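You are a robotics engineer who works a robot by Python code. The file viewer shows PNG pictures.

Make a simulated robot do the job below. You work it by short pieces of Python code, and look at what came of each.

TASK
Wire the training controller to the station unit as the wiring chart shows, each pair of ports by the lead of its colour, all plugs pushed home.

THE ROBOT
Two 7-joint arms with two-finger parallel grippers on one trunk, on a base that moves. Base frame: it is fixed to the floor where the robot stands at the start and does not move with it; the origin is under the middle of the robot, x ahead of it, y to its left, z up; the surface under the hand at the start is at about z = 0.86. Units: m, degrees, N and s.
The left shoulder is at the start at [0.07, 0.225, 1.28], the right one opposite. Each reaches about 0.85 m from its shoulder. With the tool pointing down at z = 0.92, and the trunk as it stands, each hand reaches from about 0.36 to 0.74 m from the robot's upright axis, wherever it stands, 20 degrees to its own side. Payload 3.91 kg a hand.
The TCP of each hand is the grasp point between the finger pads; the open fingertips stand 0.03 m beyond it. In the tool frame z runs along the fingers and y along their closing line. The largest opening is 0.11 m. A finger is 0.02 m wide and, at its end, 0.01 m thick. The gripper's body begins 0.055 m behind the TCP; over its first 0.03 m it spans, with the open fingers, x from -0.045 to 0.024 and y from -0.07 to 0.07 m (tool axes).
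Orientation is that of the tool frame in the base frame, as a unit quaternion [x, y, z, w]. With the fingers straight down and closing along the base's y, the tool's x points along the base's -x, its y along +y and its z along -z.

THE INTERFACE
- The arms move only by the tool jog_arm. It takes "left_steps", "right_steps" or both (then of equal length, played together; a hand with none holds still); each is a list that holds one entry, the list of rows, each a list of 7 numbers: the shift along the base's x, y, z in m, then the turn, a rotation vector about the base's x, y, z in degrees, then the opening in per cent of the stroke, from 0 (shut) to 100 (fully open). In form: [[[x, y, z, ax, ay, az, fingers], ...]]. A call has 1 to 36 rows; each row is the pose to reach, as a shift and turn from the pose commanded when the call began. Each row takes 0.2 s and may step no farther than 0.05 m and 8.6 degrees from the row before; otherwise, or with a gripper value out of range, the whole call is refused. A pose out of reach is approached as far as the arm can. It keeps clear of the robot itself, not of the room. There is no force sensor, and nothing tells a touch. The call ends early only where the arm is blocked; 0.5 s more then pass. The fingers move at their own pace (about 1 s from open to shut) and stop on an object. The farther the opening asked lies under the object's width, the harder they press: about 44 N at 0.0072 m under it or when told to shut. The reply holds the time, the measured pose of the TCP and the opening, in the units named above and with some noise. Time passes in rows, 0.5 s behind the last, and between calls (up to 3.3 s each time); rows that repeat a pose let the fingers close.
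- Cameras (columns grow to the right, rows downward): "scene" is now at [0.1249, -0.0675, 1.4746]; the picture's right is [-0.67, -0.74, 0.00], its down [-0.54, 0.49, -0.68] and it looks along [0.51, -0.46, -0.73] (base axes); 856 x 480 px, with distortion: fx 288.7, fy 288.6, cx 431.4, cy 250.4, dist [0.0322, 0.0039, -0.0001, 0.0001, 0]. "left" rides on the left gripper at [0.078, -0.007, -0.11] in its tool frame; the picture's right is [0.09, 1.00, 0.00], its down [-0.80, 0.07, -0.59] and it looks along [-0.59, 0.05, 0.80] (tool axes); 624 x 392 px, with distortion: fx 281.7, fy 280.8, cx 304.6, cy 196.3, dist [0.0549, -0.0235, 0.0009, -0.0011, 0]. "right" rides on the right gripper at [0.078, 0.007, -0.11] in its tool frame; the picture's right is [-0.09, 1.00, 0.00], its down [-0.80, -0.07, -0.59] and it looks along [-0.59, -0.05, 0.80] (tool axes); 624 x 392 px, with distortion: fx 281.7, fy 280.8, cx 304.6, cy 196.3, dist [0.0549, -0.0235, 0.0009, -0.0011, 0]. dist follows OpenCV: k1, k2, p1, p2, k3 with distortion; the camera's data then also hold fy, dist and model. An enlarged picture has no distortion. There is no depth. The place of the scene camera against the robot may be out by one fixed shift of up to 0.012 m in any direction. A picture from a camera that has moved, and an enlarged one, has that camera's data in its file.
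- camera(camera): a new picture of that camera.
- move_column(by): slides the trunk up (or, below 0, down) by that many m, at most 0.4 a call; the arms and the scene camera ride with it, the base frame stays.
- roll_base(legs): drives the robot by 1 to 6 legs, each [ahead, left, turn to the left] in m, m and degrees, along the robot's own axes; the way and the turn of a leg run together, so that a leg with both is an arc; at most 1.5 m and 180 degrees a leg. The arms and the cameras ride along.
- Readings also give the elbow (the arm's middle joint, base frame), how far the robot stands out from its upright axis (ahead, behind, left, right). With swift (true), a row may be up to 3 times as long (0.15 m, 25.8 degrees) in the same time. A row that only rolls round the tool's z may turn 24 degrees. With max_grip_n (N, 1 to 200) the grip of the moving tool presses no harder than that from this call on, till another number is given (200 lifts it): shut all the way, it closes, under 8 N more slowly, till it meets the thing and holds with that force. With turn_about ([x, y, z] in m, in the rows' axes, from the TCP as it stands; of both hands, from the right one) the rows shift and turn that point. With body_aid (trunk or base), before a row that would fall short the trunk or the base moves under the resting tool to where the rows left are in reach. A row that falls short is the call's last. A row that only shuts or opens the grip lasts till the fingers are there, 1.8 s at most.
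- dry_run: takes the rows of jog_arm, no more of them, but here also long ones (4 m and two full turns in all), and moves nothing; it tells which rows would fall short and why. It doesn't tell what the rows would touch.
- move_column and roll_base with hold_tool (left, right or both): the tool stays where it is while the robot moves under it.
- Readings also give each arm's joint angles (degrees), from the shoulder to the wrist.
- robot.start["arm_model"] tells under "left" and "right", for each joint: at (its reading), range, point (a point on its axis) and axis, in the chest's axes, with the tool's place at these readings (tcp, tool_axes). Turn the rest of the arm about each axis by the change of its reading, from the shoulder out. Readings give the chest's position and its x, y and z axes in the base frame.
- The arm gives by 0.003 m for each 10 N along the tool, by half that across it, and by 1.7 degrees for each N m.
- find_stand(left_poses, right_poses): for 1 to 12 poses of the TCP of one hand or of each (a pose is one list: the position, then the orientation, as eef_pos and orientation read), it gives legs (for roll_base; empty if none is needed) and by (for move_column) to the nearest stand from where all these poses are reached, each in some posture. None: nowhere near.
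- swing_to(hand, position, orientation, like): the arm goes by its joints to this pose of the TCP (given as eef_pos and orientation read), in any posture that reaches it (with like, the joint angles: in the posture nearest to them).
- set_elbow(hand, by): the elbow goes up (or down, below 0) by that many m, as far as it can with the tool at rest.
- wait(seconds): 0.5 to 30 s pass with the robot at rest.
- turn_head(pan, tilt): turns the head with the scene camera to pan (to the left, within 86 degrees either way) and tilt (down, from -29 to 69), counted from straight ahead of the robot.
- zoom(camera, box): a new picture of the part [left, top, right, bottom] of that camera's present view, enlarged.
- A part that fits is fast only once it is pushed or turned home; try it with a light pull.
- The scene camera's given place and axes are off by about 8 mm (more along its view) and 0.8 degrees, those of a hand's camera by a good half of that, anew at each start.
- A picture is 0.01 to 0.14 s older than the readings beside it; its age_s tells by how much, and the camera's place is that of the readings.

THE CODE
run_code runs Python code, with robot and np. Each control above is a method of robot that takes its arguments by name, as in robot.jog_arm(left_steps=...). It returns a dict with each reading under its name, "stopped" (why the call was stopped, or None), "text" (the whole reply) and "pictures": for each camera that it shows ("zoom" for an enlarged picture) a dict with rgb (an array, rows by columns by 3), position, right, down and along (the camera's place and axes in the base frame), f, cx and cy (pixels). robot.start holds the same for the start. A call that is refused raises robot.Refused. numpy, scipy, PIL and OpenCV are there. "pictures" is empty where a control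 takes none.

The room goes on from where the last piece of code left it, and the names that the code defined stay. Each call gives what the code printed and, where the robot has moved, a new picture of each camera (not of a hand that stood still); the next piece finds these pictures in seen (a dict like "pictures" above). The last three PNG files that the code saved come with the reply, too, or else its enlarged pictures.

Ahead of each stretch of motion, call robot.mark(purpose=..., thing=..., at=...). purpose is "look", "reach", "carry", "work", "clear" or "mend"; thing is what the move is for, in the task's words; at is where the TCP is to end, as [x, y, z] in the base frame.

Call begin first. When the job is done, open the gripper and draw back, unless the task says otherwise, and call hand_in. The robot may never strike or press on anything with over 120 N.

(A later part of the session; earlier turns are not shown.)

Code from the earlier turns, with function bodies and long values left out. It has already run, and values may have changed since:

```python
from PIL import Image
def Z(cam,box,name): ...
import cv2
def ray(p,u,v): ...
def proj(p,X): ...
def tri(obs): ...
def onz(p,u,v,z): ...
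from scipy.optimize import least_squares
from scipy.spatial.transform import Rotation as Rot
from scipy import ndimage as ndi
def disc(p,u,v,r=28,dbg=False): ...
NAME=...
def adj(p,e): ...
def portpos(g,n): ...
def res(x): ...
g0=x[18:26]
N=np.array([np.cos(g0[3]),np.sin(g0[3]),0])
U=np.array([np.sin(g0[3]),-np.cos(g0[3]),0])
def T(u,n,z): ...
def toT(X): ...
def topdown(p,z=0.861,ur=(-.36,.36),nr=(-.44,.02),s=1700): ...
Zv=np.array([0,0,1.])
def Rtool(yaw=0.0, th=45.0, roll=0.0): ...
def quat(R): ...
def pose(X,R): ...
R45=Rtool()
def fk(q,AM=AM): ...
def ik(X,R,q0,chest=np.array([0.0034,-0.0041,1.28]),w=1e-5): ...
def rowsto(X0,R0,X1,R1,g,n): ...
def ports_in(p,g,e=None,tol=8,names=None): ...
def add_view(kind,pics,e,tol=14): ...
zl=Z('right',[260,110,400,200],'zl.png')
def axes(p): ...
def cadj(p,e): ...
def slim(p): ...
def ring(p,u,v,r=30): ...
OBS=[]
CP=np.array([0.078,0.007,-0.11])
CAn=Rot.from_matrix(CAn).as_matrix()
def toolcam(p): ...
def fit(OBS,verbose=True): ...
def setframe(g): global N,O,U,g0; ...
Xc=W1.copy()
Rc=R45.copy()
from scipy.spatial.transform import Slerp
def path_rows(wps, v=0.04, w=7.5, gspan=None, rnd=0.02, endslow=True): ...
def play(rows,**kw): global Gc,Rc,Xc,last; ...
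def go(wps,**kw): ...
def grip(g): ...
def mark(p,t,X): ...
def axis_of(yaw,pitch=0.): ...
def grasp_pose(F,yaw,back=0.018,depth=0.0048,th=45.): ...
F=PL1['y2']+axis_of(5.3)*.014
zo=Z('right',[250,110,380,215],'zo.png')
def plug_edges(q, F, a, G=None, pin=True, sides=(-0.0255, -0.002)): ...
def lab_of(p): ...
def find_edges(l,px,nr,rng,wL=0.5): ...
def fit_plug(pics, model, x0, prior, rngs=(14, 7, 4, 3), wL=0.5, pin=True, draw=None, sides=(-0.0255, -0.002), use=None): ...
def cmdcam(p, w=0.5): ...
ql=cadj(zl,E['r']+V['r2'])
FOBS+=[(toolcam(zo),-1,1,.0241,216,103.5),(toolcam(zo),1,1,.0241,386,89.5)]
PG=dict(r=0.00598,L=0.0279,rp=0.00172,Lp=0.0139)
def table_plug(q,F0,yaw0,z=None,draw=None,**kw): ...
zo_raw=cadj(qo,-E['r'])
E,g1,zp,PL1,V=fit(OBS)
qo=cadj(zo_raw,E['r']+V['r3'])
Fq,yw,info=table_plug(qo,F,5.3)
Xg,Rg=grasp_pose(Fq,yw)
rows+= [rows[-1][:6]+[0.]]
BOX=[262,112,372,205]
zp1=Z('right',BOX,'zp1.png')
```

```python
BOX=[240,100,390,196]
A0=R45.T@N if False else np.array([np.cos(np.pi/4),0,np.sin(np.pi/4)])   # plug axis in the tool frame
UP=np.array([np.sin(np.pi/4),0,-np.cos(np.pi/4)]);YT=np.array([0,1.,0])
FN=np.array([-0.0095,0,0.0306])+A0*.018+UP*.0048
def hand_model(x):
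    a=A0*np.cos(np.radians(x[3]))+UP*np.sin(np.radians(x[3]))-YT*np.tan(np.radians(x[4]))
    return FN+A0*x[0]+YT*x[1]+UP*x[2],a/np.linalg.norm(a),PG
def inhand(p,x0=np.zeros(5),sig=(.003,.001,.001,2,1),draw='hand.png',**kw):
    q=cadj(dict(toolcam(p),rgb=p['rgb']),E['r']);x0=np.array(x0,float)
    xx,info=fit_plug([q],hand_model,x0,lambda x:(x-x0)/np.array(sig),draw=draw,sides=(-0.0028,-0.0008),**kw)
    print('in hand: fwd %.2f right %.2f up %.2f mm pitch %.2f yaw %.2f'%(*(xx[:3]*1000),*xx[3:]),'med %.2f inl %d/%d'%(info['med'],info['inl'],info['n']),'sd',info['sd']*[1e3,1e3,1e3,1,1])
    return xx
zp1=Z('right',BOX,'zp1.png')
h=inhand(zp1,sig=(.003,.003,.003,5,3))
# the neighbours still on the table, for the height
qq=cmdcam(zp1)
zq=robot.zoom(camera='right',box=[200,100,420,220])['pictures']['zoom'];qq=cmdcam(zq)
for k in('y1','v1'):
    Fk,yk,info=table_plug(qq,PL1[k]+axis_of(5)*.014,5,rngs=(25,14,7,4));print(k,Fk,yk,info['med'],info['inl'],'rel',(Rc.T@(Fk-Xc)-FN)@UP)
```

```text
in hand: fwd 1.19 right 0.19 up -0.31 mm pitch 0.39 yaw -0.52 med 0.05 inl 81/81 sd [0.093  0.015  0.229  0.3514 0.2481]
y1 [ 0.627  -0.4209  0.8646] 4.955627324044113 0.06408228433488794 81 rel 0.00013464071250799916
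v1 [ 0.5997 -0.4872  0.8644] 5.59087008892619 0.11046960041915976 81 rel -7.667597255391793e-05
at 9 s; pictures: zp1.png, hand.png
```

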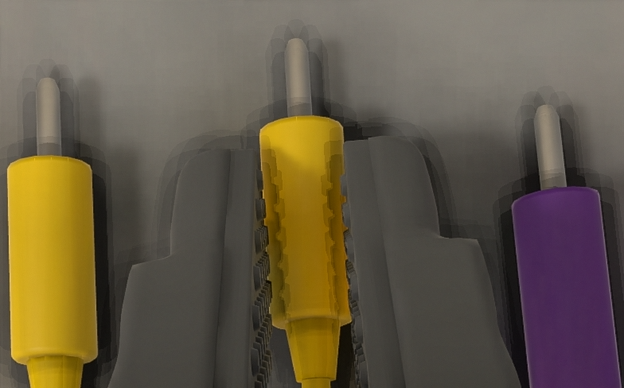

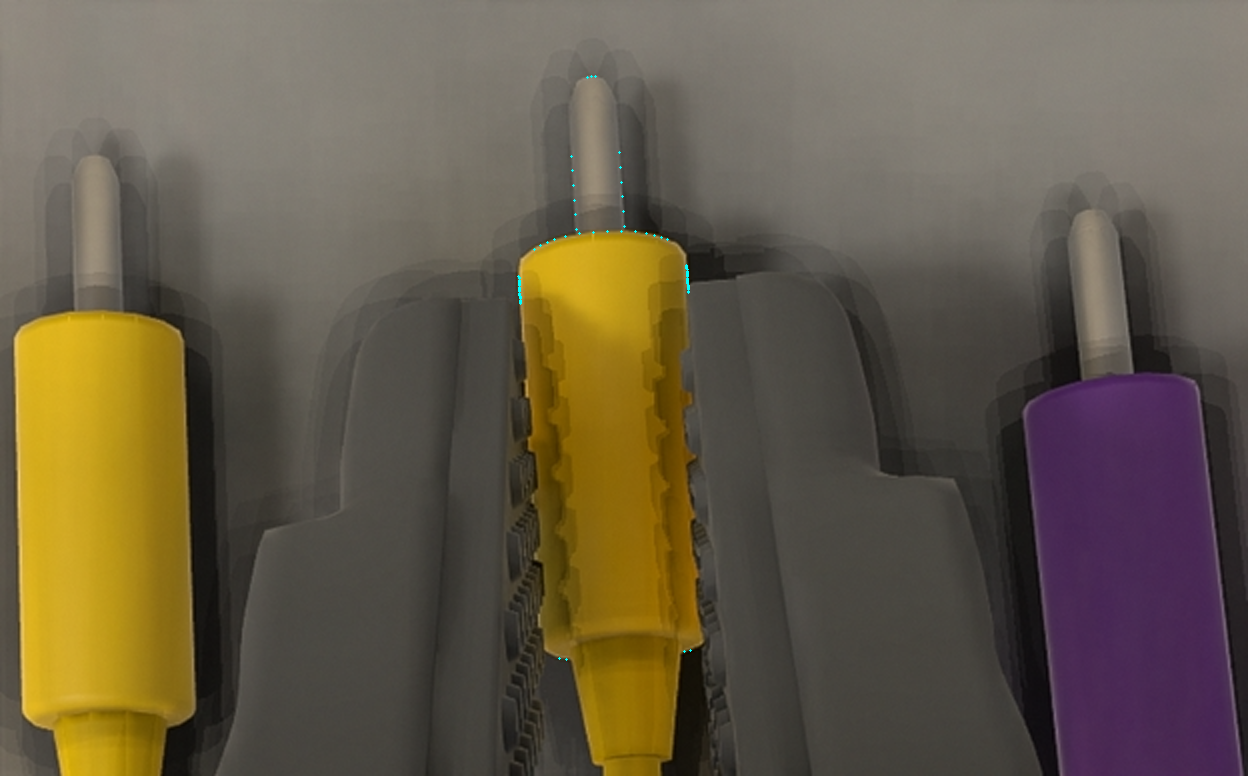

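```python
def plug_to(Fw,h,yaw=0.,pitch=0.):
    # tool pose that puts the held plug's front face at Fw, its axis along the panel normal
    Ft,at,_=hand_model(h);aw=axis_of(yaw,pitch)
    yt=YT-(YT@at)*at;yt/=np.linalg.norm(yt);yw_=np.cross(aw,Zv);yw_/=np.linalg.norm(yw_)
    R=np.stack([aw,yw_,np.cross(aw,yw_)],1)@np.stack([at,yt,np.cross(at,yt)],1).T
    return Fw-R@Ft,R
RD=0.009
def port_pics(names,qfull,half=34):
    out=[]
    for n in names:
        u,v=proj(qfull,portpos(g0,n))[0]
        if not(12<u<612 and 4<v<215): continue
        b=[int(np.clip(u-52,0,520)),int(np.clip(v-33,0,326))];b+=[b[0]+104,b[1]+66]
        out.append((n,robot.zoom(camera='right',box=b)['pictures']['zoom']))
    return out
def fit_cam(pp,base,draw='ports.png',freeR=False,rngs=(30,12,6,4),skip=None,sig=(.001,.003),g=None):
    # base: function pic -> camera with prior pose
    g=g0 if g is None else g
    qs=[base(p) for n,p in pp];Ls=[lab_of(p) for n,p in pp]
    ph=np.radians(np.arange(0,360,7.5));C=np.outer(np.cos(ph),U)+np.outer(np.sin(ph),Zv);Tn=np.outer(-np.sin(ph),U)+np.outer(np.cos(ph),Zv)
    x=np.zeros(7)
    for rng in rngs:
        M=[]
        for (n,p),q,l in zip(pp,qs,Ls):
            q2=cadj(q,x[:6]);P_=portpos(g,n)+C*(RD+x[6]);px=proj(q2,P_);t=proj(q2,P_+Tn*1e-4)-px;t/=np.linalg.norm(t,axis=1)[:,None];nr=np.stack([-t[:,1],t[:,0]],1)
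            nr*=np.sign(((px-px.mean(0))*nr).sum(1))[:,None]
            e,s=find_edges(l,px,nr,rng,1.0)
            ins=ndi.map_coordinates(l[...,0],(e-3*nr).T[::-1],order=1,mode='nearest');out=ndi.map_coordinates(l[...,0],(e+3*nr).T[::-1],order=1,mode='nearest')
            chroma=np.hypot(*[ndi.map_coordinates(l[...,k],(e+3*nr).T[::-1],order=1,mode='nearest') for k in(1,2)])
            wt=((s>2)&(out-ins>10)&(ins<36)&(chroma<28))*1.
            if wt.sum()<10: wt*=0
            M.append((e,nr,wt))
        def res(x):
            o=[((proj(cadj(q,x[:6]),portpos(g,n)+C*(RD+x[6]))-e)*nr).sum(1)*wt/0.8 for (n,p),q,(e,nr,wt) in zip(pp,qs,M)]
            return np.concatenate(o+[x[:3]/sig[0],x[3:6]/sig[1],[x[6]/(.001 if freeR else 1e-5)]])
        nres=48*len(pp)
        def rob(x):
            r=res(x);c=max(1.,rng/4);r[:nres]=np.sign(r[:nres])*c*np.sqrt(np.log1p((r[:nres]/c)**2));return r
        s=least_squares(rob,x,x_scale=1e-3);x=s.x
    rr=(res(x)[:nres]*.8).reshape(len(pp),48)
    print('ports:',' '.join('%s %d %.2f;'%(n,((np.abs(r_)<1)&(m[2]>0)).sum(),np.median(np.abs(r_[m[2]>0])) if m[2].sum() else -1) for (n,p),r_,m in zip(pp,rr,M)),'dx',x[:3]*1000,np.degrees(x[3:6]),'R',(RD+x[6])*1000)
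    if draw:
        ims=[]
        for (n,p),q,m in zip(pp,qs,M):
            im=p['rgb'].copy()
            for a_,w_ in zip(proj(cadj(q,x[:6]),portpos(g,n)+C*(RD+x[6])),m[2]): cv2.circle(im,(int(round(a_[0])),int(round(a_[1]))),1,(0,255,255) if w_ else (255,0,0),-1)
            ims.append(cv2.resize(im,(468,291),interpolation=cv2.INTER_AREA))
        while len(ims)%3: ims.append(np.zeros_like(ims[0]))
        Image.fromarray(np.vstack([np.hstack(ims[i:i+3]) for i in range(0,len(ims),3)])).save(draw)
    return x,M
Pt=portpos(g0,'OUT3')
Xp,Rp=plug_to(Pt-N*(0.0139+0.006),h)
mark('carry','yellow lead to OUT 3',plug_to(Pt,h)[0])
r=go([(np.r_[Xc[:2],Xp[2]]+N*.005,Rp,0),(Xp,Rp,0)],v=0.03)
qf=cmdcam(r['pictures']['right'])
pp=port_pics(NAME,qf)
xc,M=fit_cam(pp,cmdcam,freeR=True)
zp2=Z('right',[240,70,390,196],'zp2.png')
```

```text
t 10.3 rows 5 TCP(u,n,z) [-0.0474 -0.0546  0.925 ] off mm [-0.5 -0.8 -1.8] deg 0.11 w 0.0103 q [27.5, 69.0, -47.0, 101.4, -28.5, -43.4, -76.6]  
Traceback (most recent call last):
  File "code23", line 55, in <module>
    qf=cmdcam(r['pictures']['right'])
              ~~~~~~~~~~~~~^^^^^^^^^
KeyError: 'right'
at 10 s; pictures: scene, right
```

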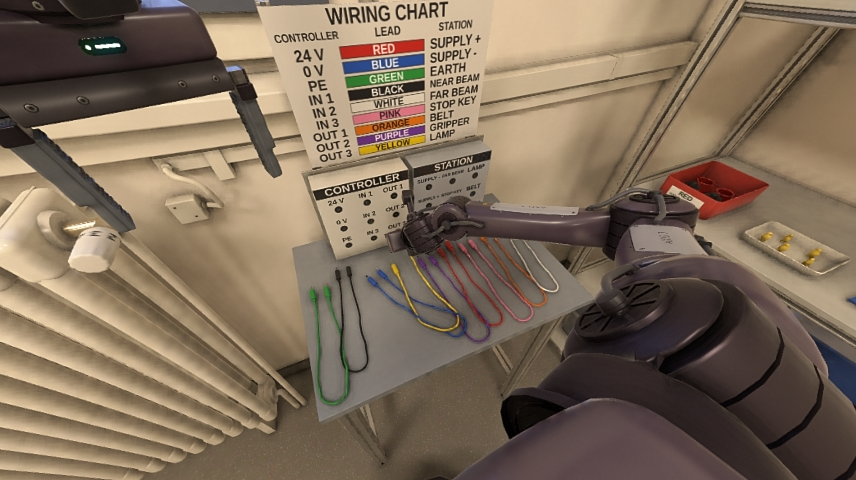

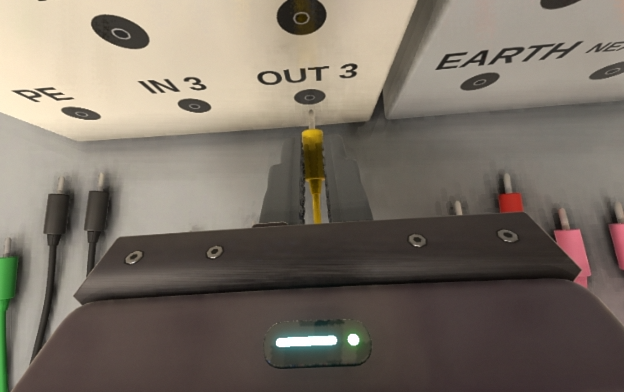

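```python
def cam(): return robot.camera(camera='right')['pictures']['right']
def zoom(box,c='right'): return robot.zoom(camera=c,box=box)['pictures']['zoom']
qf=cmdcam(cam())
pp=port_pics(NAME,qf)
xc,M=fit_cam(pp,cmdcam,freeR=True)
zp2=Z('right',[230,80,400,196],'zp2.png')
h2=inhand(zp2,h,sig=(.003,.003,.003,5,3))
```

```text
ports: PE 47 0.31; IN3 48 0.19; IN2 42 0.49; OUT3 46 0.32; OUT2 38 0.28; EARTH 48 0.08; NEAR 32 0.20; BELT 0 -1.00; dx [0.2261 0.4305 0.4104] [-0.0502 -0.0958 -0.0226] R 9.078939290170336
in hand: fwd 1.32 right 0.16 up -0.55 mm pitch 0.67 yaw -0.57 med 0.05 inl 81/81 sd [0.107  0.0197 0.2643 0.4152 0.3745]
at 10 s; pictures: ports.png, zp2.png, hand.png
```

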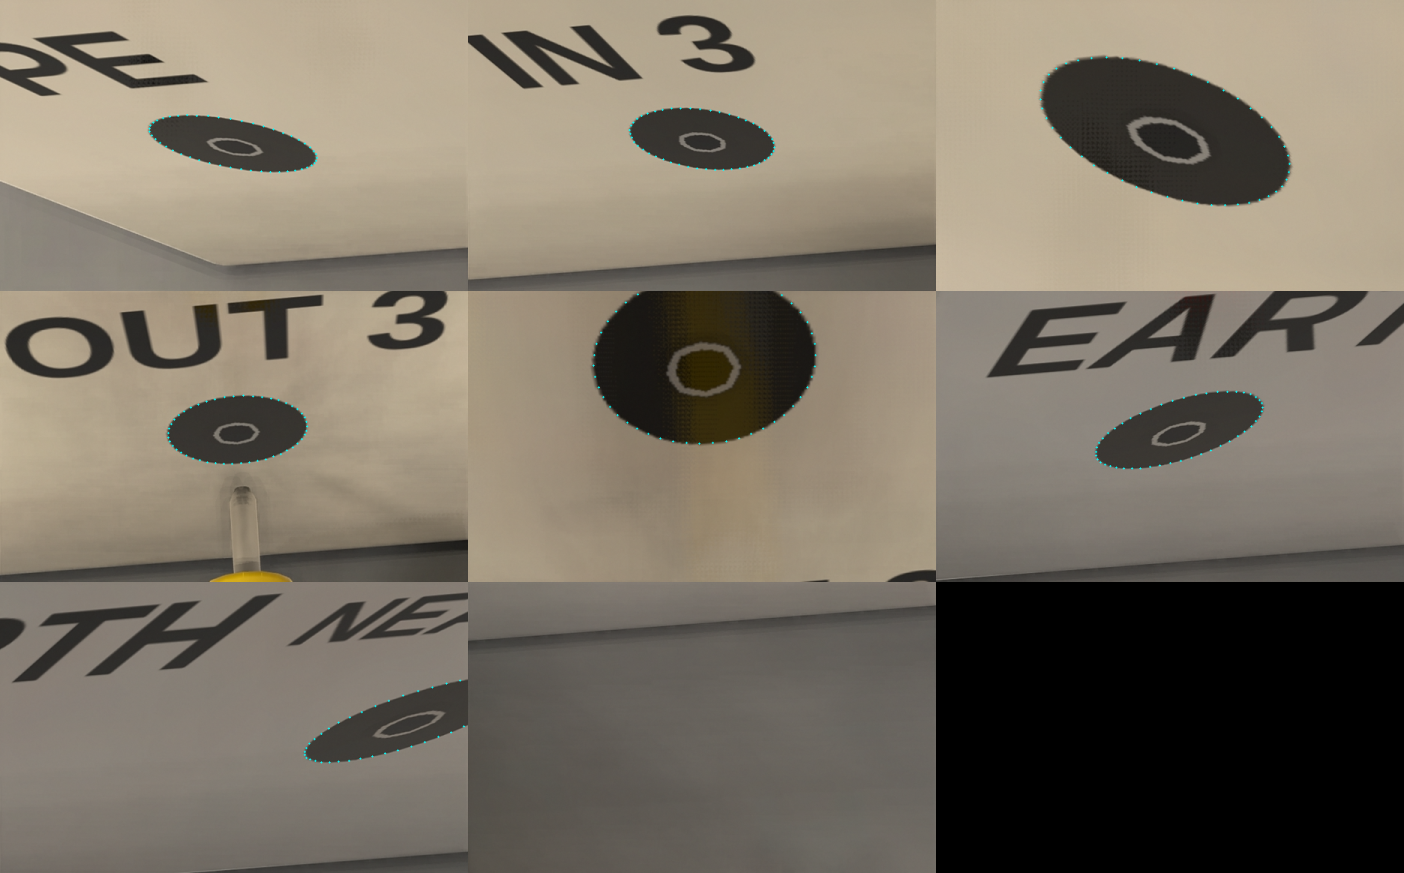

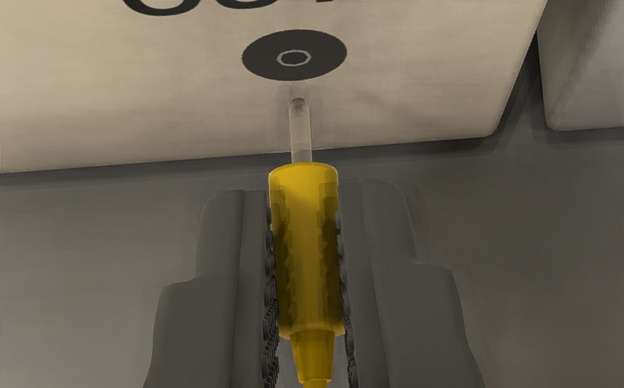

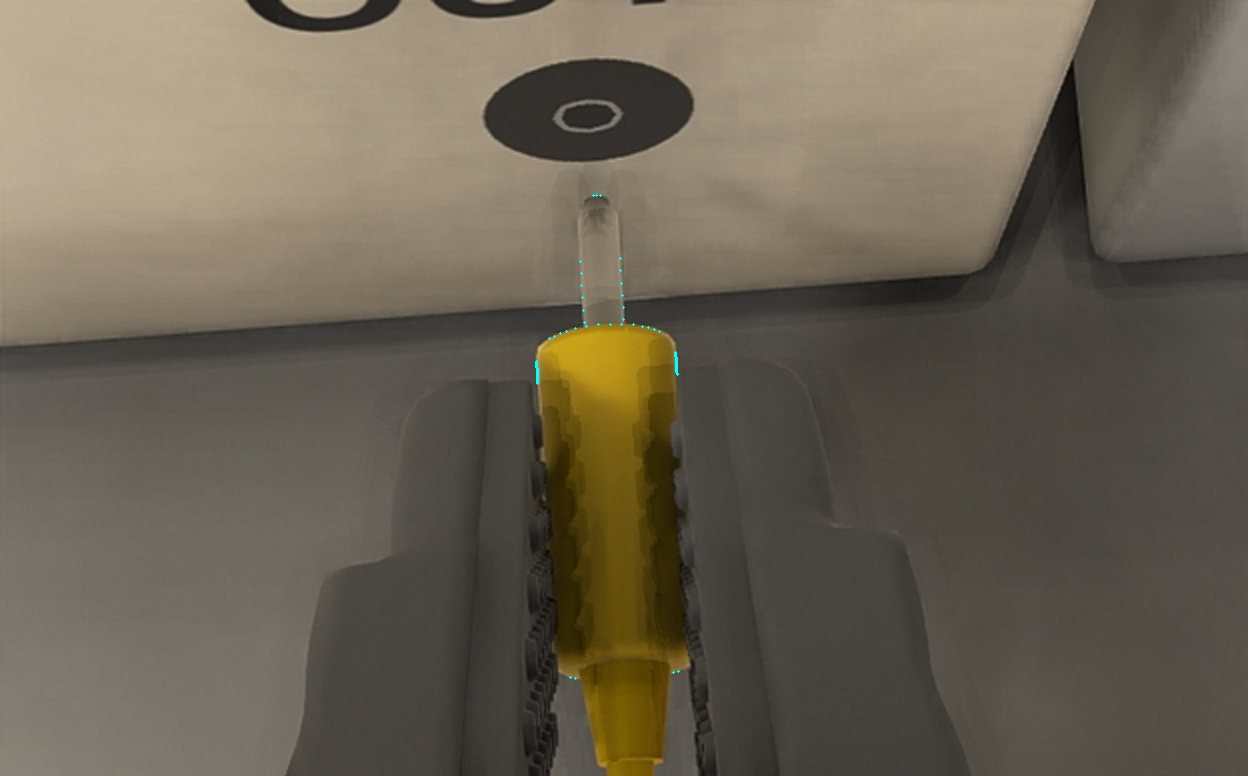

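```python
PG=dict(r=0.005962,L=0.02782,rp=0.00172,Lp=0.01385);RD=0.00906
def tool_from_cam(q):
    # q: corrected camera -> tool pose in the panel's (fitted) frame
    t=cadj(dict(position=CP.copy(),right=CAn[:,0],down=CAn[:,1],along=CAn[:,2]),E['r'])
    R=axes(q)@axes(t).T;return q['position']-R@t['position'],R
def report(Xt,Rt,h,port):
    Ft,at,_=hand_model(h);Fw=Xt+Rt@Ft;aw=Rt@at;Pt=portpos(g0,port);tip=Fw+aw*PG['Lp']
    f=lambda d:np.array([d@U,d@N,d[2]])*1000
    print('tip-port (u,n,z)',f(tip-Pt).round(2),'face-port',f(Fw-Pt).round(2),'yaw %.2f pitch %.2f'%(-np.degrees(aw@U),np.degrees(aw[2])))
    return Fw,aw
def near_ports(port):
    a,c,r_=NAME[port];k=a*3+c
    return [n for n,(a2,c2,r2) in NAME.items() if abs(a2*3+c2-k)<=1 and r2-r_ in(0,1)]+[n for n,(a2,c2,r2) in NAME.items() if abs(a2*3+c2-k)<=1 and r2-r_==-1]
def locate(port,names=None,draw='ports.png'):
    qf=cmdcam(cam());pp=port_pics(names or near_ports(port),qf)
    xc,M=fit_cam(pp,cmdcam,draw=draw)
    return tool_from_cam(cadj(qf,xc[:6]))
h=inhand(zp2,np.zeros(5),sig=(.003,.003,.003,5,3),draw=None)
Xt,Rt=tool_from_cam(cadj(qf,xc[:6]));report(Xt,Rt,h,'OUT3')
print('true-cmd',toT(Xt)-toT(Xc),np.degrees(Rot.from_matrix(Rt@Rc.T).as_rotvec()))
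def cmd_for(Fw,h,Xt,Rt):
    # commanded pose that brings the measured tool to the wanted one
    Xw,Rw=plug_to(Fw,h);dR=Rw@Rt.T
    return Xc+(Xw-Xt),dR@Rc
a=cmd_for(Pt-N*(PG['Lp']+.002),h,Xt,Rt);b=cmd_for(Pt-N*(PG['Lp']-.005),h,Xt,Rt)
mark('work','yellow plug into OUT 3',plug_to(Pt,h)[0])
def row(X,R,g): return [*map(float,X-Xc),*map(float,np.degrees(Rot.from_matrix(R@Rc.T).as_rotvec())),float(g)]
r=play([row(*a,0),row(a[0]+N*.002,a[1],0),row(a[0]+N*.0045,a[1],0),row(*b,0)])
Xt,Rt=locate('OUT3',draw=None);zp3=Z('right',[230,80,400,196],'zp3.png')
h3=inhand(zp3,h,sig=(.003,.003,.003,5,3),use=['side','front','rear'],draw=None);report(Xt,Rt,h3,'OUT3')
```

```text
in hand: fwd 1.14 right 0.17 up -0.07 mm pitch 0.71 yaw -0.55 med 0.06 inl 81/81 sd [0.1064 0.0194 0.2632 0.4154 0.3656]
tip-port (u,n,z) [ 0.15 -7.14 -0.89] face-port [  0.17 -20.99  -0.96] yaw 0.05 pitch 0.28
true-cmd [ 0.0003 -0.001  -0.0012] [ 0.1837 -0.0267  0.0801]
t 11.4 rows 4 TCP(u,n,z) [-0.0483 -0.0439  0.9283] off mm [-1.1 -2.3  0.4] deg 0.27 w 0.0103 q [29.2, 67.2, -46.6, 98.8, -30.5, -43.0, -77.7]  
ports: IN3 48 0.07; IN2 44 0.26; OUT3 43 0.28; OUT2 47 0.27; EARTH 48 0.17; SUP+ 46 0.21; dx [-0.1242  0.8872 -0.2682] [-0.0611  0.0174 -0.1404] R 9.080668619885426
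in hand: fwd 1.21 right 0.17 up -0.66 mm pitch -0.84 yaw -0.60 med 0.04 inl 66/81 sd [0.1192 0.0295 0.377  1.8961 0.6593]
tip-port (u,n,z) [-0.13  3.77  0.07] face-port [ -0.1  -10.08   0.46] yaw 0.14 pitch -1.64
at 11 s; pictures: scene, right, zp3.png
```

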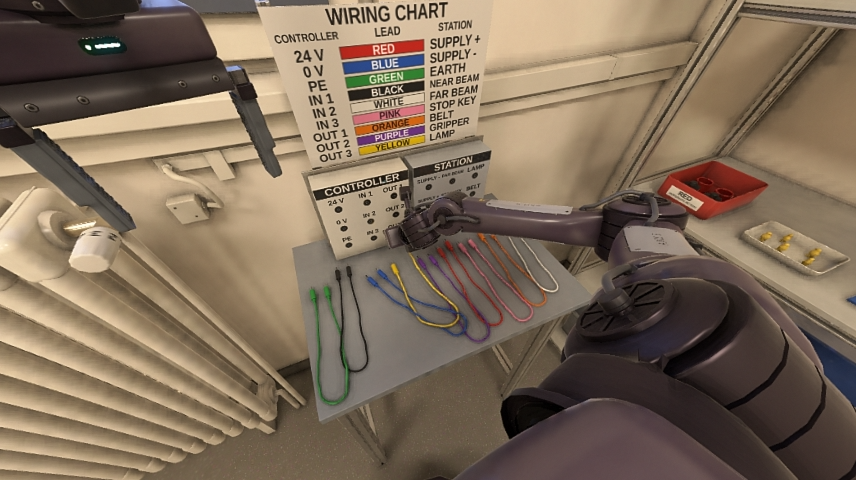

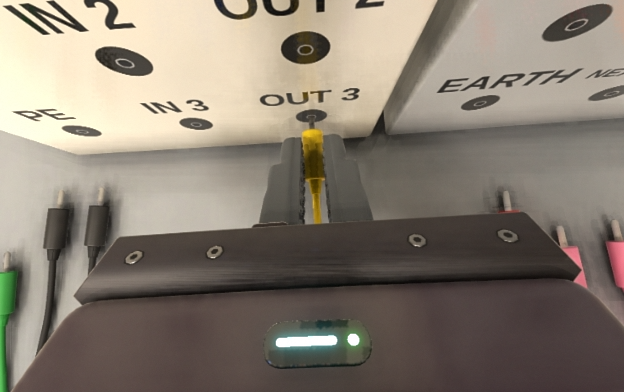

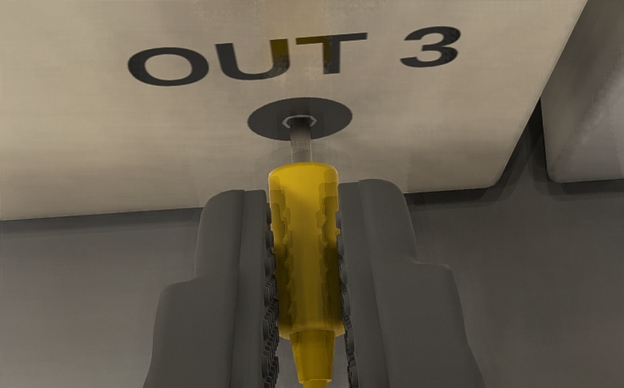

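```python
def state(port,h,draw=None,save='st.png'):
    Xt,Rt=locate(port,draw=draw);p=zoom([230,80,400,196])
    if save: Image.fromarray(cv2.resize(p['rgb'],None,fx=1.5,fy=1.5,interpolation=cv2.INTER_CUBIC)).save(save)
    h3=inhand(p,h,sig=(.003,.001,.0005,.7,.7),use=['side','front','rear'],draw=None,rngs=(10,5,3));report(Xt,Rt,h3,port)
    print('true-cmd',(toT(Xt)-toT(Xc))*1000,np.degrees(Rot.from_matrix(Rt@Rc.T).as_rotvec()))
    return Xt,Rt,h3
r=play([row(Xc+N*d-Zv*.0004,Rc,0) for d in(.003,.006,.009,.012,.012)])
Xt,Rt,h3=state('OUT3',h)
```

```text
t 12.5 rows 5 TCP(u,n,z) [-0.0484 -0.0333  0.9277] off mm [-1.3 -3.7  0.2] deg 0.41 w 0.0103 q [30.6, 65.4, -46.4, 96.0, -31.6, -42.3, -78.9]  
ports: IN3 48 0.08; IN2 45 0.26; OUT3 30 0.27; OUT2 48 0.22; EARTH 48 0.09; SUP+ 46 0.21; dx [ 0.179   1.2651 -0.9924] [-0.1978  0.0035 -0.1747] R 9.080695247266547
in hand: fwd 1.24 right 0.18 up -0.91 mm pitch 0.97 yaw -0.90 med 0.17 inl 66/81 sd [0.1196 0.0295 0.3486 0.7731 0.6171]
tip-port (u,n,z) [-0.1  13.76  0.14] face-port [-0.14 -0.09  0.16] yaw -0.19 pitch -0.09
true-cmd [ 0.1315 -4.1998  0.42  ] [0.02   0.4005 0.2446]
at 13 s; pictures: scene, right, st.png
```

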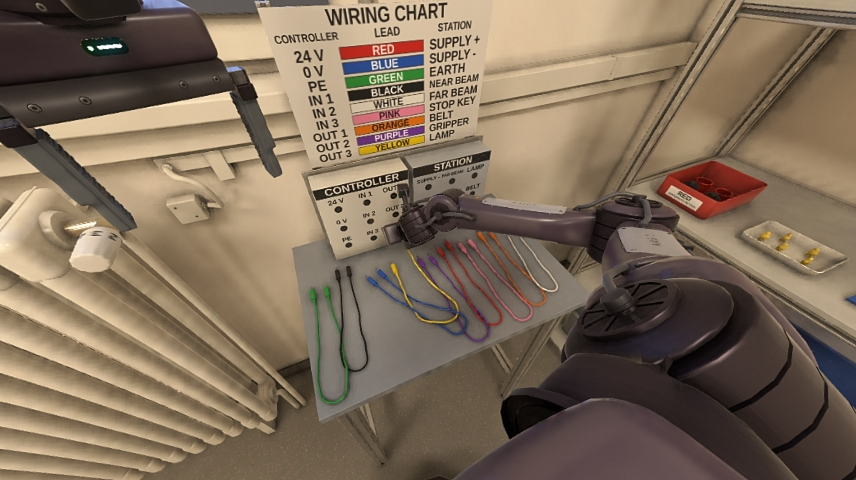

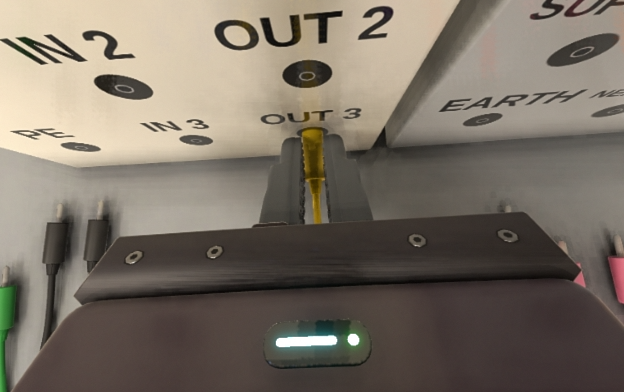

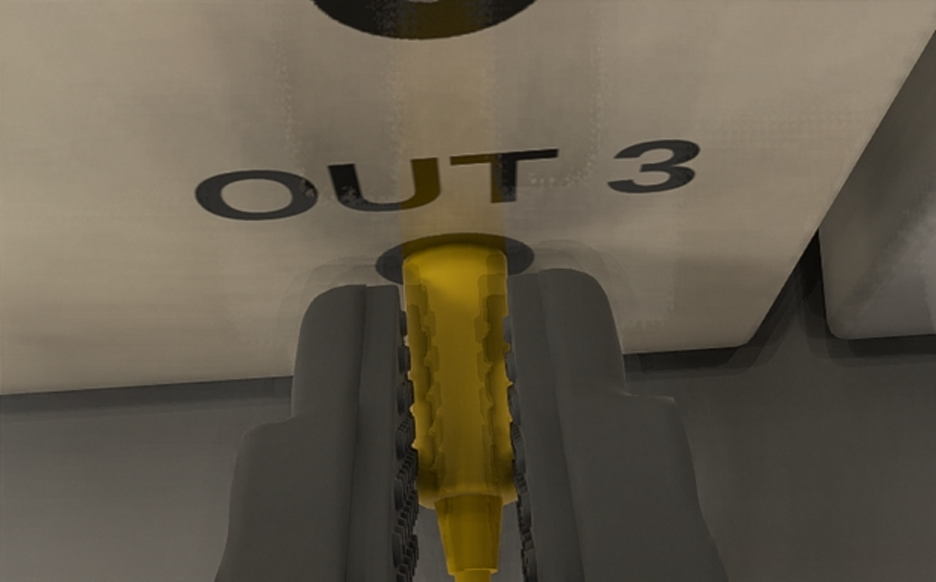

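```python
mark('work','yellow plug in OUT 3, light pull',Xc-N*.0045)
r=play([row(Xc-N*d,Rc,0) for d in(.0025,.0045)])
Xt,Rt,h3=state('OUT3',h)
```

```text
t 13.1 rows 2 TCP(u,n,z) [-0.0483 -0.0335  0.9275] off mm [-1.2  0.6 -0. ] deg 0.19 w 0.0103 q [30.2, 65.9, -46.4, 96.7, -30.9, -42.5, -78.7]  
ports: IN3 48 0.21; IN2 44 0.29; OUT3 30 0.32; OUT2 48 0.23; EARTH 48 0.20; SUP+ 46 0.24; dx [-0.6424  0.4804  0.1613] [-0.1265  0.0265 -0.1707] R 9.080033784017237
in hand: fwd 1.08 right 0.09 up -0.35 mm pitch 1.44 yaw -0.62 med 0.15 inl 66/81 sd [0.1372 0.0259 0.3891 1.703  0.5228]
tip-port (u,n,z) [-0.14 13.61  0.83] face-port [-0.13 -0.24  0.67] yaw 0.03 pitch 0.64
true-cmd [0.2132 0.1926 0.2301] [-0.0122  0.1416  0.1746]
at 13 s; pictures: scene, st.png
```

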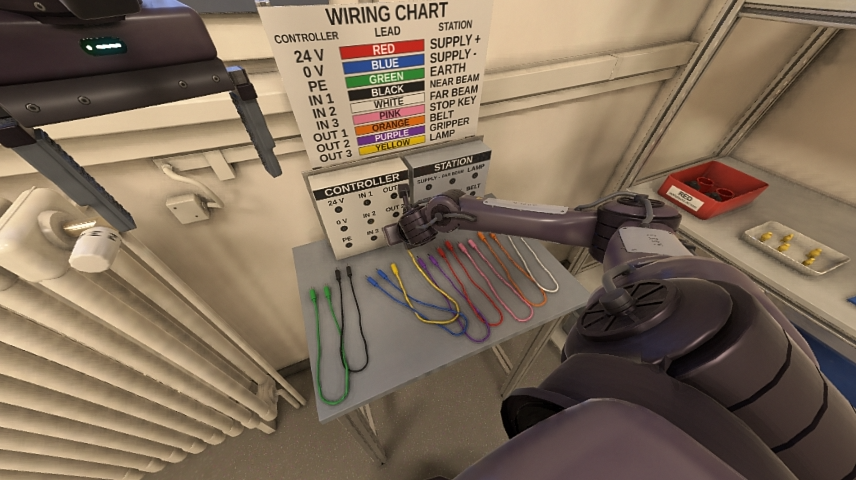

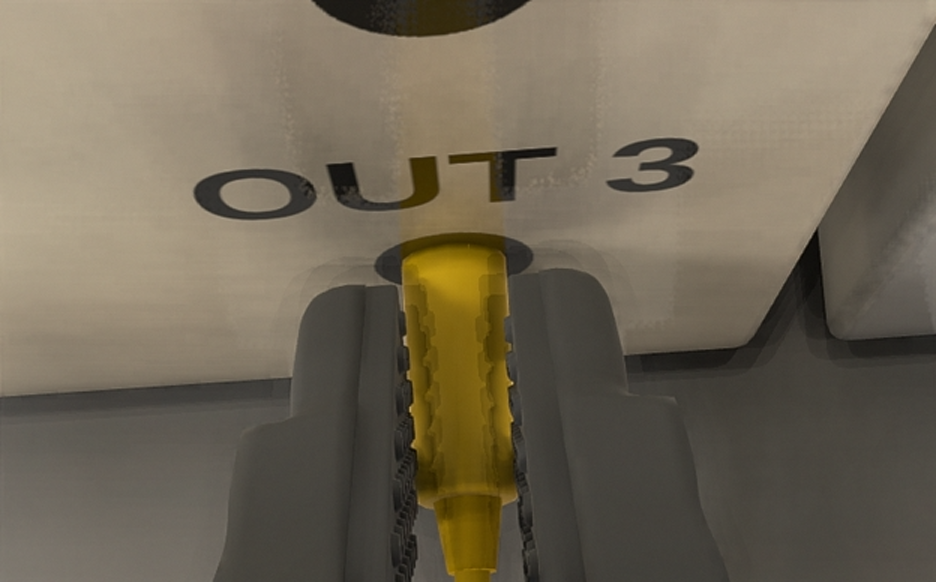

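```python
import inspect
def fit_plug(pics,model,x0,prior,rngs=(14,7,4,3),wL=0.5,pin=True,draw=None,sides=(-0.0255,-0.002),use=None):
    Ls=[lab_of(p) for p in pics];x=np.array(x0,float)
    for rng in rngs:
        M=[]
        for p,l in zip(pics,Ls):
            P_,T_,tag=plug_edges(p,*model(x),pin=pin,sides=sides);px=proj(p,P_);t=proj(p,P_+T_*1e-4)-px;t/=np.linalg.norm(t,axis=1)[:,None];nr=np.stack([-t[:,1],t[:,0]],1)
            e,s=find_edges(l,px,nr,rng*p['f']/1400,wL);wt=np.clip(s/1.5,0,1)*(s>0.35)
            if use is not None: wt=wt*np.isin(tag,use)
            M.append((e,nr,wt,tag))
        def data(x):
            out=[]
            for p,(e,nr,wt,tag) in zip(pics,M):
                P_,_,tg=plug_edges(p,*model(x),pin=pin,sides=sides)
                if len(P_)!=len(e): P_=np.resize(P_,(len(e),3))
                out.append(((proj(p,P_)-e)*nr).sum(1)*wt/0.7)
            return np.concatenate(out)
        c=max(1,rng/4)
        def res(x):
            d=data(x);return np.r_[np.sign(d)*c*np.sqrt(np.log1p((d/c)**2)),prior(x)]
        s=least_squares(res,x,x_scale='jac');x=s.x
    if draw:
        ims=[]
        for p,(e,nr,wt,tag) in zip(pics,M):
            im=cv2.resize(p['rgb'],None,fx=1.5,fy=1.5,interpolation=cv2.INTER_CUBIC);px=proj(p,plug_edges(p,*model(x),pin=pin,sides=sides)[0])
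            for a_,w_ in zip(px,wt): cv2.circle(im,(int(round(a_[0]*1.5+.25)),int(round(a_[1]*1.5+.25))),1,(0,255,255) if w_>.3 else (255,0,0),-1)
            ims.append(im)
        Image.fromarray(np.vstack(ims)).save(draw)
    rr=np.abs(data(x)*0.7);wt=np.concatenate([m[2] for m in M])
    return x,dict(med=float(np.median(rr[wt>.3])),inl=int(((rr<1)&(wt>.3)).sum()),n=len(rr),sd=np.sqrt(np.diag(np.linalg.pinv(s.jac.T@s.jac))))
zp=0.8650
OPEN=22.
def release_rows(): return [row(Xc+N*.0008,Rc,OPEN)]*2
def hover(F,yaw,up=0.03): 
    X,R=grasp_pose(F,yaw);return X+Zv*up,R
def leave_and_go(wps,thing,v=0.04):
    # open, slide back and up off the plug, then on along wps
    mark('clear',thing,Xc-N*.03+Zv*.03)
    play([row(Xc,Rc,OPEN)])
Fv=np.array([0.5997,-0.4872,zp]);Xh,Rh=hover(Fv,5.6)
mark('clear','yellow plug in OUT 3',Xc-N*.035+Zv*.025)
play([row(Xc,Rc,OPEN)])
mark('reach','purple lead, first plug',grasp_pose(Fv,5.6)[0])
r=go([(Xc-N*.03+Zv*.025,Rc,OPEN),(Xh+Zv*.03,Rh,OPEN),(Xh+Zv*.005,Rh,OPEN)],v=0.035,rnd=0.012)
def look_table(box=[200,90,430,225],name='tb.png'):
    p=zoom(box);Image.fromarray(p['rgb']).save(name);return cmdcam(p)
q=cmdcam(zoom([240,110,390,210]));Fq,yw,info=table_plug(q,Fv,5.6,rngs=(25,14,7,4),draw='tb.png');print(Fq,yw,info)
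zs=Z('scene',[300,190,580,380],'zs.png')
```

```text
t 13.9 rows 1 TCP(u,n,z) [-0.0477 -0.0334  0.9278] off mm [-0.6  0.7  0.3] deg 0.22 w 0.0249 q [30.2, 65.9, -46.4, 96.6, -30.9, -42.5, -78.7]  
t 15.5 rows 6 TCP(u,n,z) [-0.0171 -0.1216  0.9228] off mm [ 1.1 -0.4 -0.8] deg 0.36 w 0.0249 q [17.2, 84.7, -50.0, 114.1, -15.4, -37.9, -76.1]  
[ 0.5989 -0.488   0.8646] 5.966723868890601 {'med': 0.14225836646265147, 'inl': 81, 'n': 81, 'sd': array([0.0001, 0.    , 0.0969, 0.0003])}
at 16 s; pictures: scene, right, tb.png, zs.png
```

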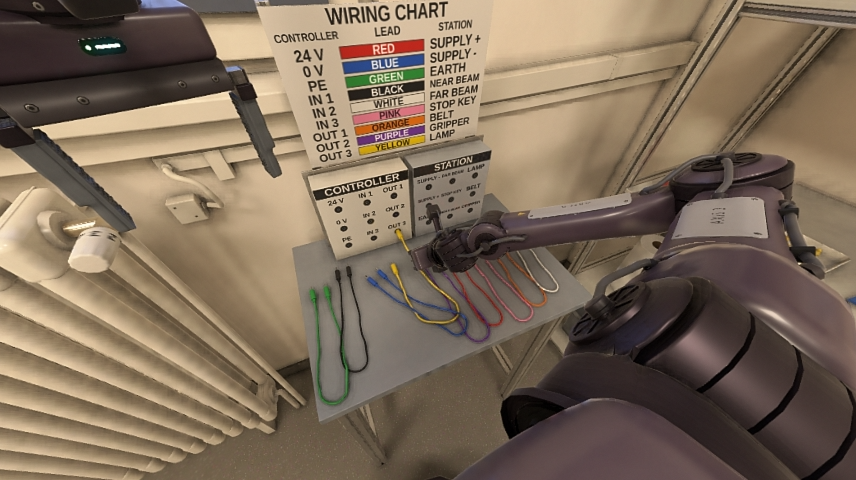

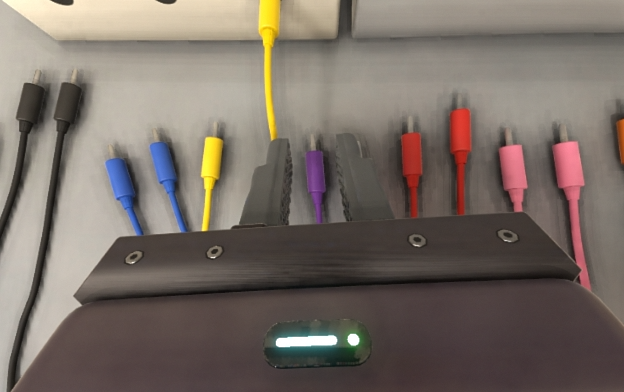

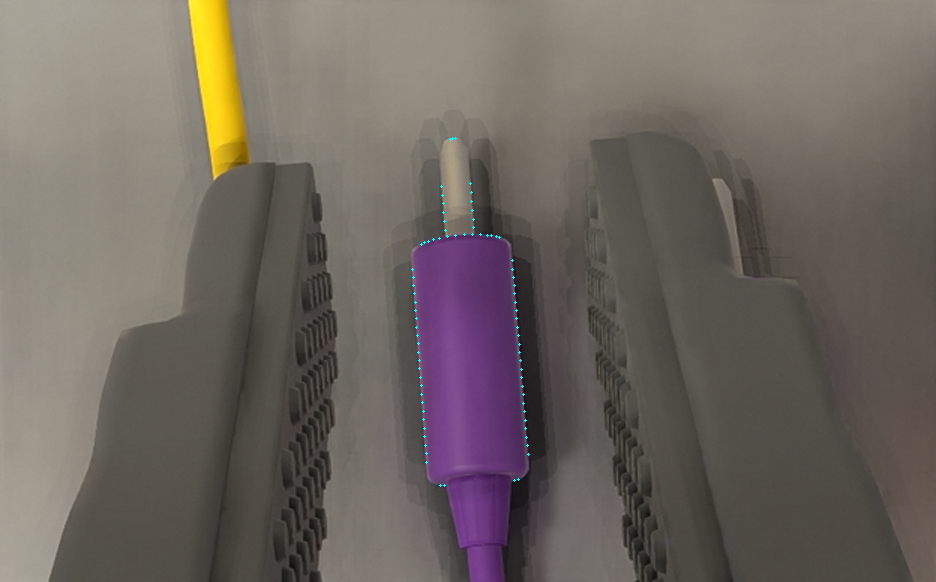

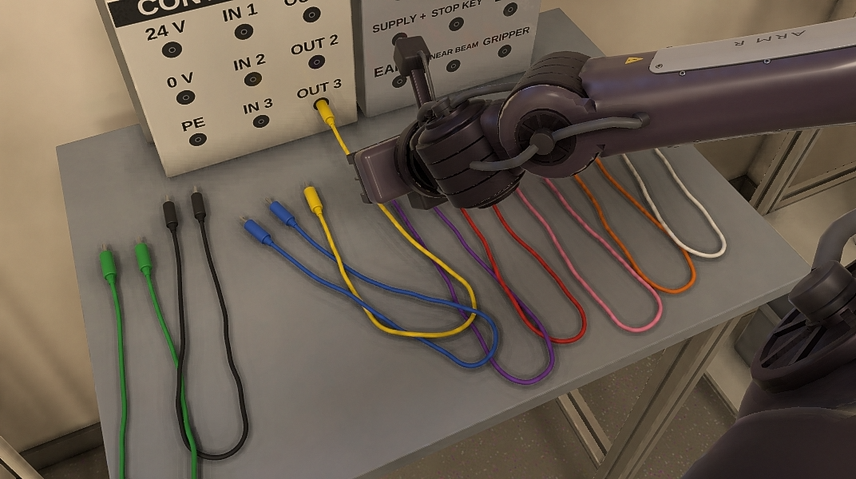

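```python
def scene_cam(p,verbose=True):
    # scene picture with its pose corrected on the visible ports
    q=cadj(p,E['s']);obs=ports_in(q,g0,tol=14)
    if len(obs)>=2:
        def res(e): return np.r_[((proj(cadj(q,e),np.array([portpos(g0,o[0]) for o in obs]))-[o[1:3] for o in obs])/.4).ravel(),e[:3]/.0015,e[3:]/.004]
        s=least_squares(res,np.zeros(6),loss='soft_l1',x_scale=1e-3);q=cadj(q,s.x)
        if verbose: print('scene ports',len(obs),'rms',np.sqrt((s.fun[:-6]**2).mean())*.4)
    return q
qs=scene_cam(zs);qf=cmdcam(cam())
def tri_curve(qa,pa,qb,pb):
    pb=np.array(pb,float);t=np.linspace(0,len(pb)-1,200);pb=np.stack([np.interp(t,np.arange(len(pb)),pb[:,k]) for k in(0,1)],1);out=[]
    for u,v in pa:
        c=[tri([(qa,u,v),(qb,*b)]) for b in pb];i=np.argmin([a[1][0] for a in c]);out.append((toT(c[i][0]),c[i][1][0]))
    return out
for a in tri_curve(qf,[(268,46),(268,80),(269,110),(273,137)],qs,[(330,124),(340,141),(350,157),(366,181),(381,205),(410,236)]): print(a)
for uv in[(381,205),(410,236),(445,268)]: print(toT(onz(qs,*uv,0.861)))
print(toT(Fq))
```

```text
scene ports 9 rms 0.03896249171433758
(array([-0.048 , -0.0349,  0.9013]), 0.0)
(array([-0.0471, -0.0561,  0.9008]), 0.1)
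(array([-0.0459, -0.0742,  0.9002]), 0.1)
(array([-0.0435, -0.0891,  0.8965]), 0.2)
[-0.0288 -0.1272  0.861 ]
[-0.0173 -0.1756  0.861 ]
[-0.0018 -0.2241  0.861 ]
[-0.0204 -0.0889  0.8646]
at 16 s; pictures: none, as the robot has not moved
```

```python
def pick(Fq,yw,thing,side=0.,op=OPEN,back=0.018,th=45.):
    Xg,Rg=grasp_pose(Fq,yw,back=back,th=th);mark('reach',thing,Xg)
    ut=Rg[:,1]
    if side: wps=[(Xg+ut*side+Zv*(Xc[2]-Xg[2]-.005),Rg,op),(Xg+ut*side+Zv*.017,Rg,op),(Xg+Zv*.013,Rg,op),(Xg,Rg,op)]
    else: wps=[(Xg+Zv*.014,Rg,op),(Xg,Rg,op)]
    rows=path_rows(wps,v=0.013 if side else 0.018,rnd=0.003)
    play(rows+[rows[-1][:6]+[0.]])
    p=zoom([230,80,400,196]);return inhand(p,sig=(.003,.001,.0006,1.5,1.5),rngs=(25,14,7,4,3))
h=pick(Fq,yw,'purple lead, first plug',side=0.009,op=19.,back=0.0175)
```

```text
t 17.8 rows 7 TCP(u,n,z) [-0.0174 -0.1205  0.8891] off mm [-0.3  0.7  1. ] deg 0.28 w 0.0103 q [15.1, 80.5, -52.3, 109.6, -8.9, -37.2, -82.1]  
in hand: fwd 0.23 right 0.00 up -0.35 mm pitch 0.70 yaw 0.05 med 0.20 inl 81/81 sd [0.1034 0.0168 0.2548 0.4136 0.2724]
at 18 s; pictures: scene, right, hand.png
```

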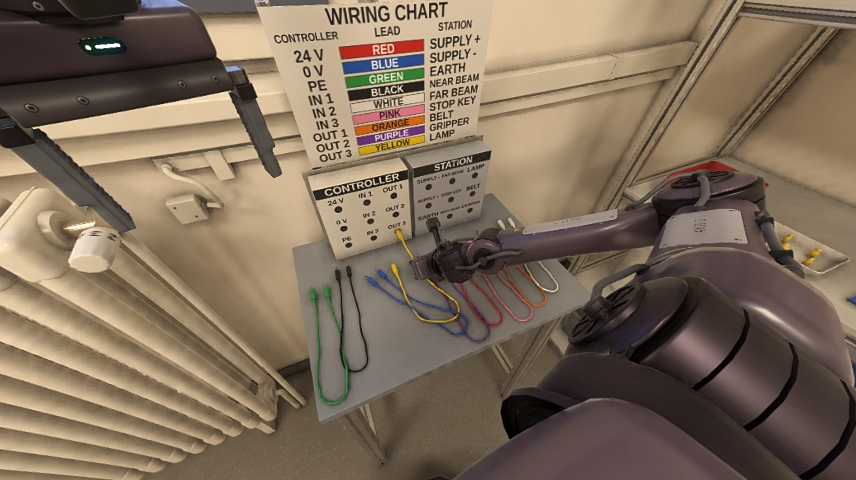

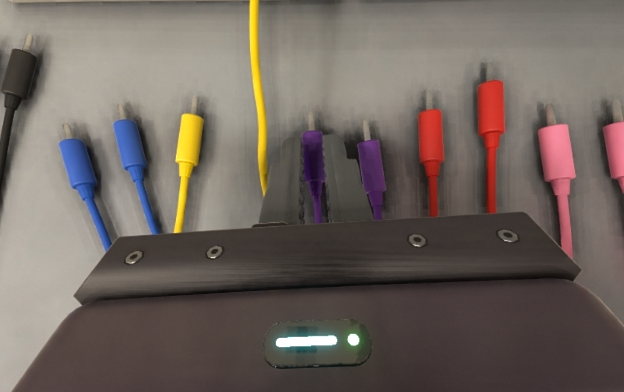

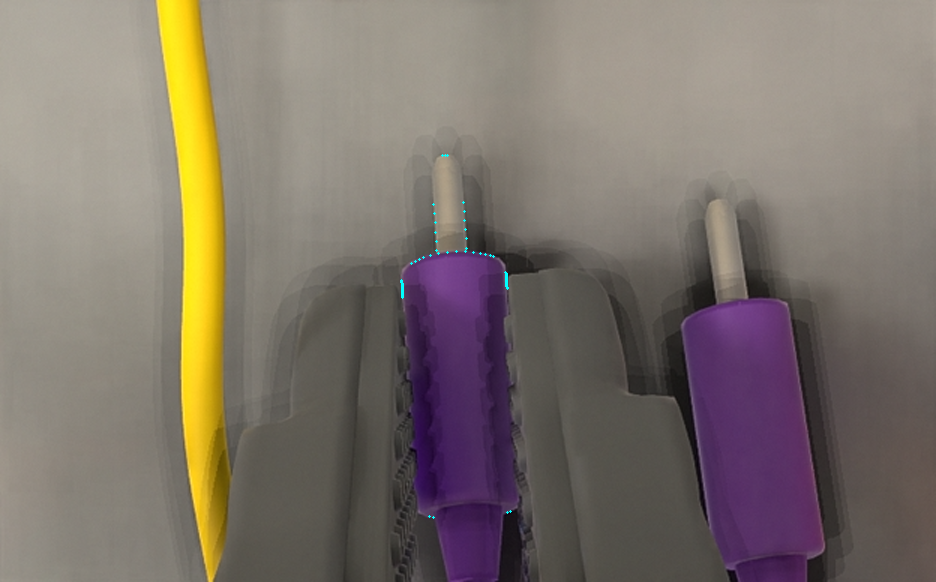

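```python
BIAS=np.zeros(3)
def carry(port,h,thing,via=None,gap=0.005,v=0.035,rnd=0.015):
    Pt=portpos(g0,port);Xp,Rp=plug_to(Pt-N*(PG['Lp']+gap),h);Xp=Xp+BIAS
    mark('carry',thing,plug_to(Pt,h)[0])
    wps=[(X,(Rp if R is None else R),0) for X,R in (via or [])]+[(Xp-N*.022,Rp,0),(Xp-N*.006,Rp,0)]
    rows=path_rows(wps,v=v,rnd=rnd)+[row(Xp-N*.0025,Rp,0),row(Xp,Rp,0)]
    play(rows)
    return aim(port,h)
def aim(port,h,names=None):
    Xt,Rt=locate(port,names)
    p=zoom([230,80,400,196]);h2=inhand(p,h,sig=(.002,.0005,.0004,1.5,1.),rngs=(20,10,5,3))
    report(Xt,Rt,h2,port);print('true-cmd',(toT(Xt)-toT(Xc))*1000,np.degrees(Rot.from_matrix(Rt@Rc.T).as_rotvec()))
    return Xt,Rt,h2
def tv(u,n,z): return T(u,n,z)
Xn=toT(Xc)
Xt,Rt,h=carry('OUT2',h,'purple lead to OUT 2',via=[(T(Xn[0],Xn[1]+.005,0.945),Rc),(T(-0.04,-0.095,0.985),None)])
```

```text
t 20.1 rows 9 TCP(u,n,z) [-0.0474 -0.0506  0.9881] off mm [-0.4  1.1  0.9] deg 0.1 w 0.0103 q [31.6, 70.8, -40.1, 105.5, -45.0, -43.7, -67.5]  
ports: IN2 48 0.06; IN1 45 0.28; OUT2 46 0.28; OUT1 48 0.26; SUP+ 48 0.20; IN3 48 0.17; OUT3 0 -1.00; EARTH 48 0.09; dx [ 0.8802 -0.2738 -0.558 ] [-0.1338 -0.1284 -0.1138] R 9.078106928894885
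in hand: fwd 0.46 right -0.05 up -0.95 mm pitch 1.16 yaw 0.28 med 0.29 inl 79/81 sd [0.0946 0.0201 0.2325 0.4108 0.3644]
tip-port (u,n,z) [ 0.19 -4.78  0.31] face-port [  0.31 -18.63   0.25] yaw 0.48 pitch 0.25
true-cmd [0.5791 0.0851 0.9672] [0.2306 0.132  0.248 ]
at 20 s; pictures: scene, right, ports.png, hand.png
```

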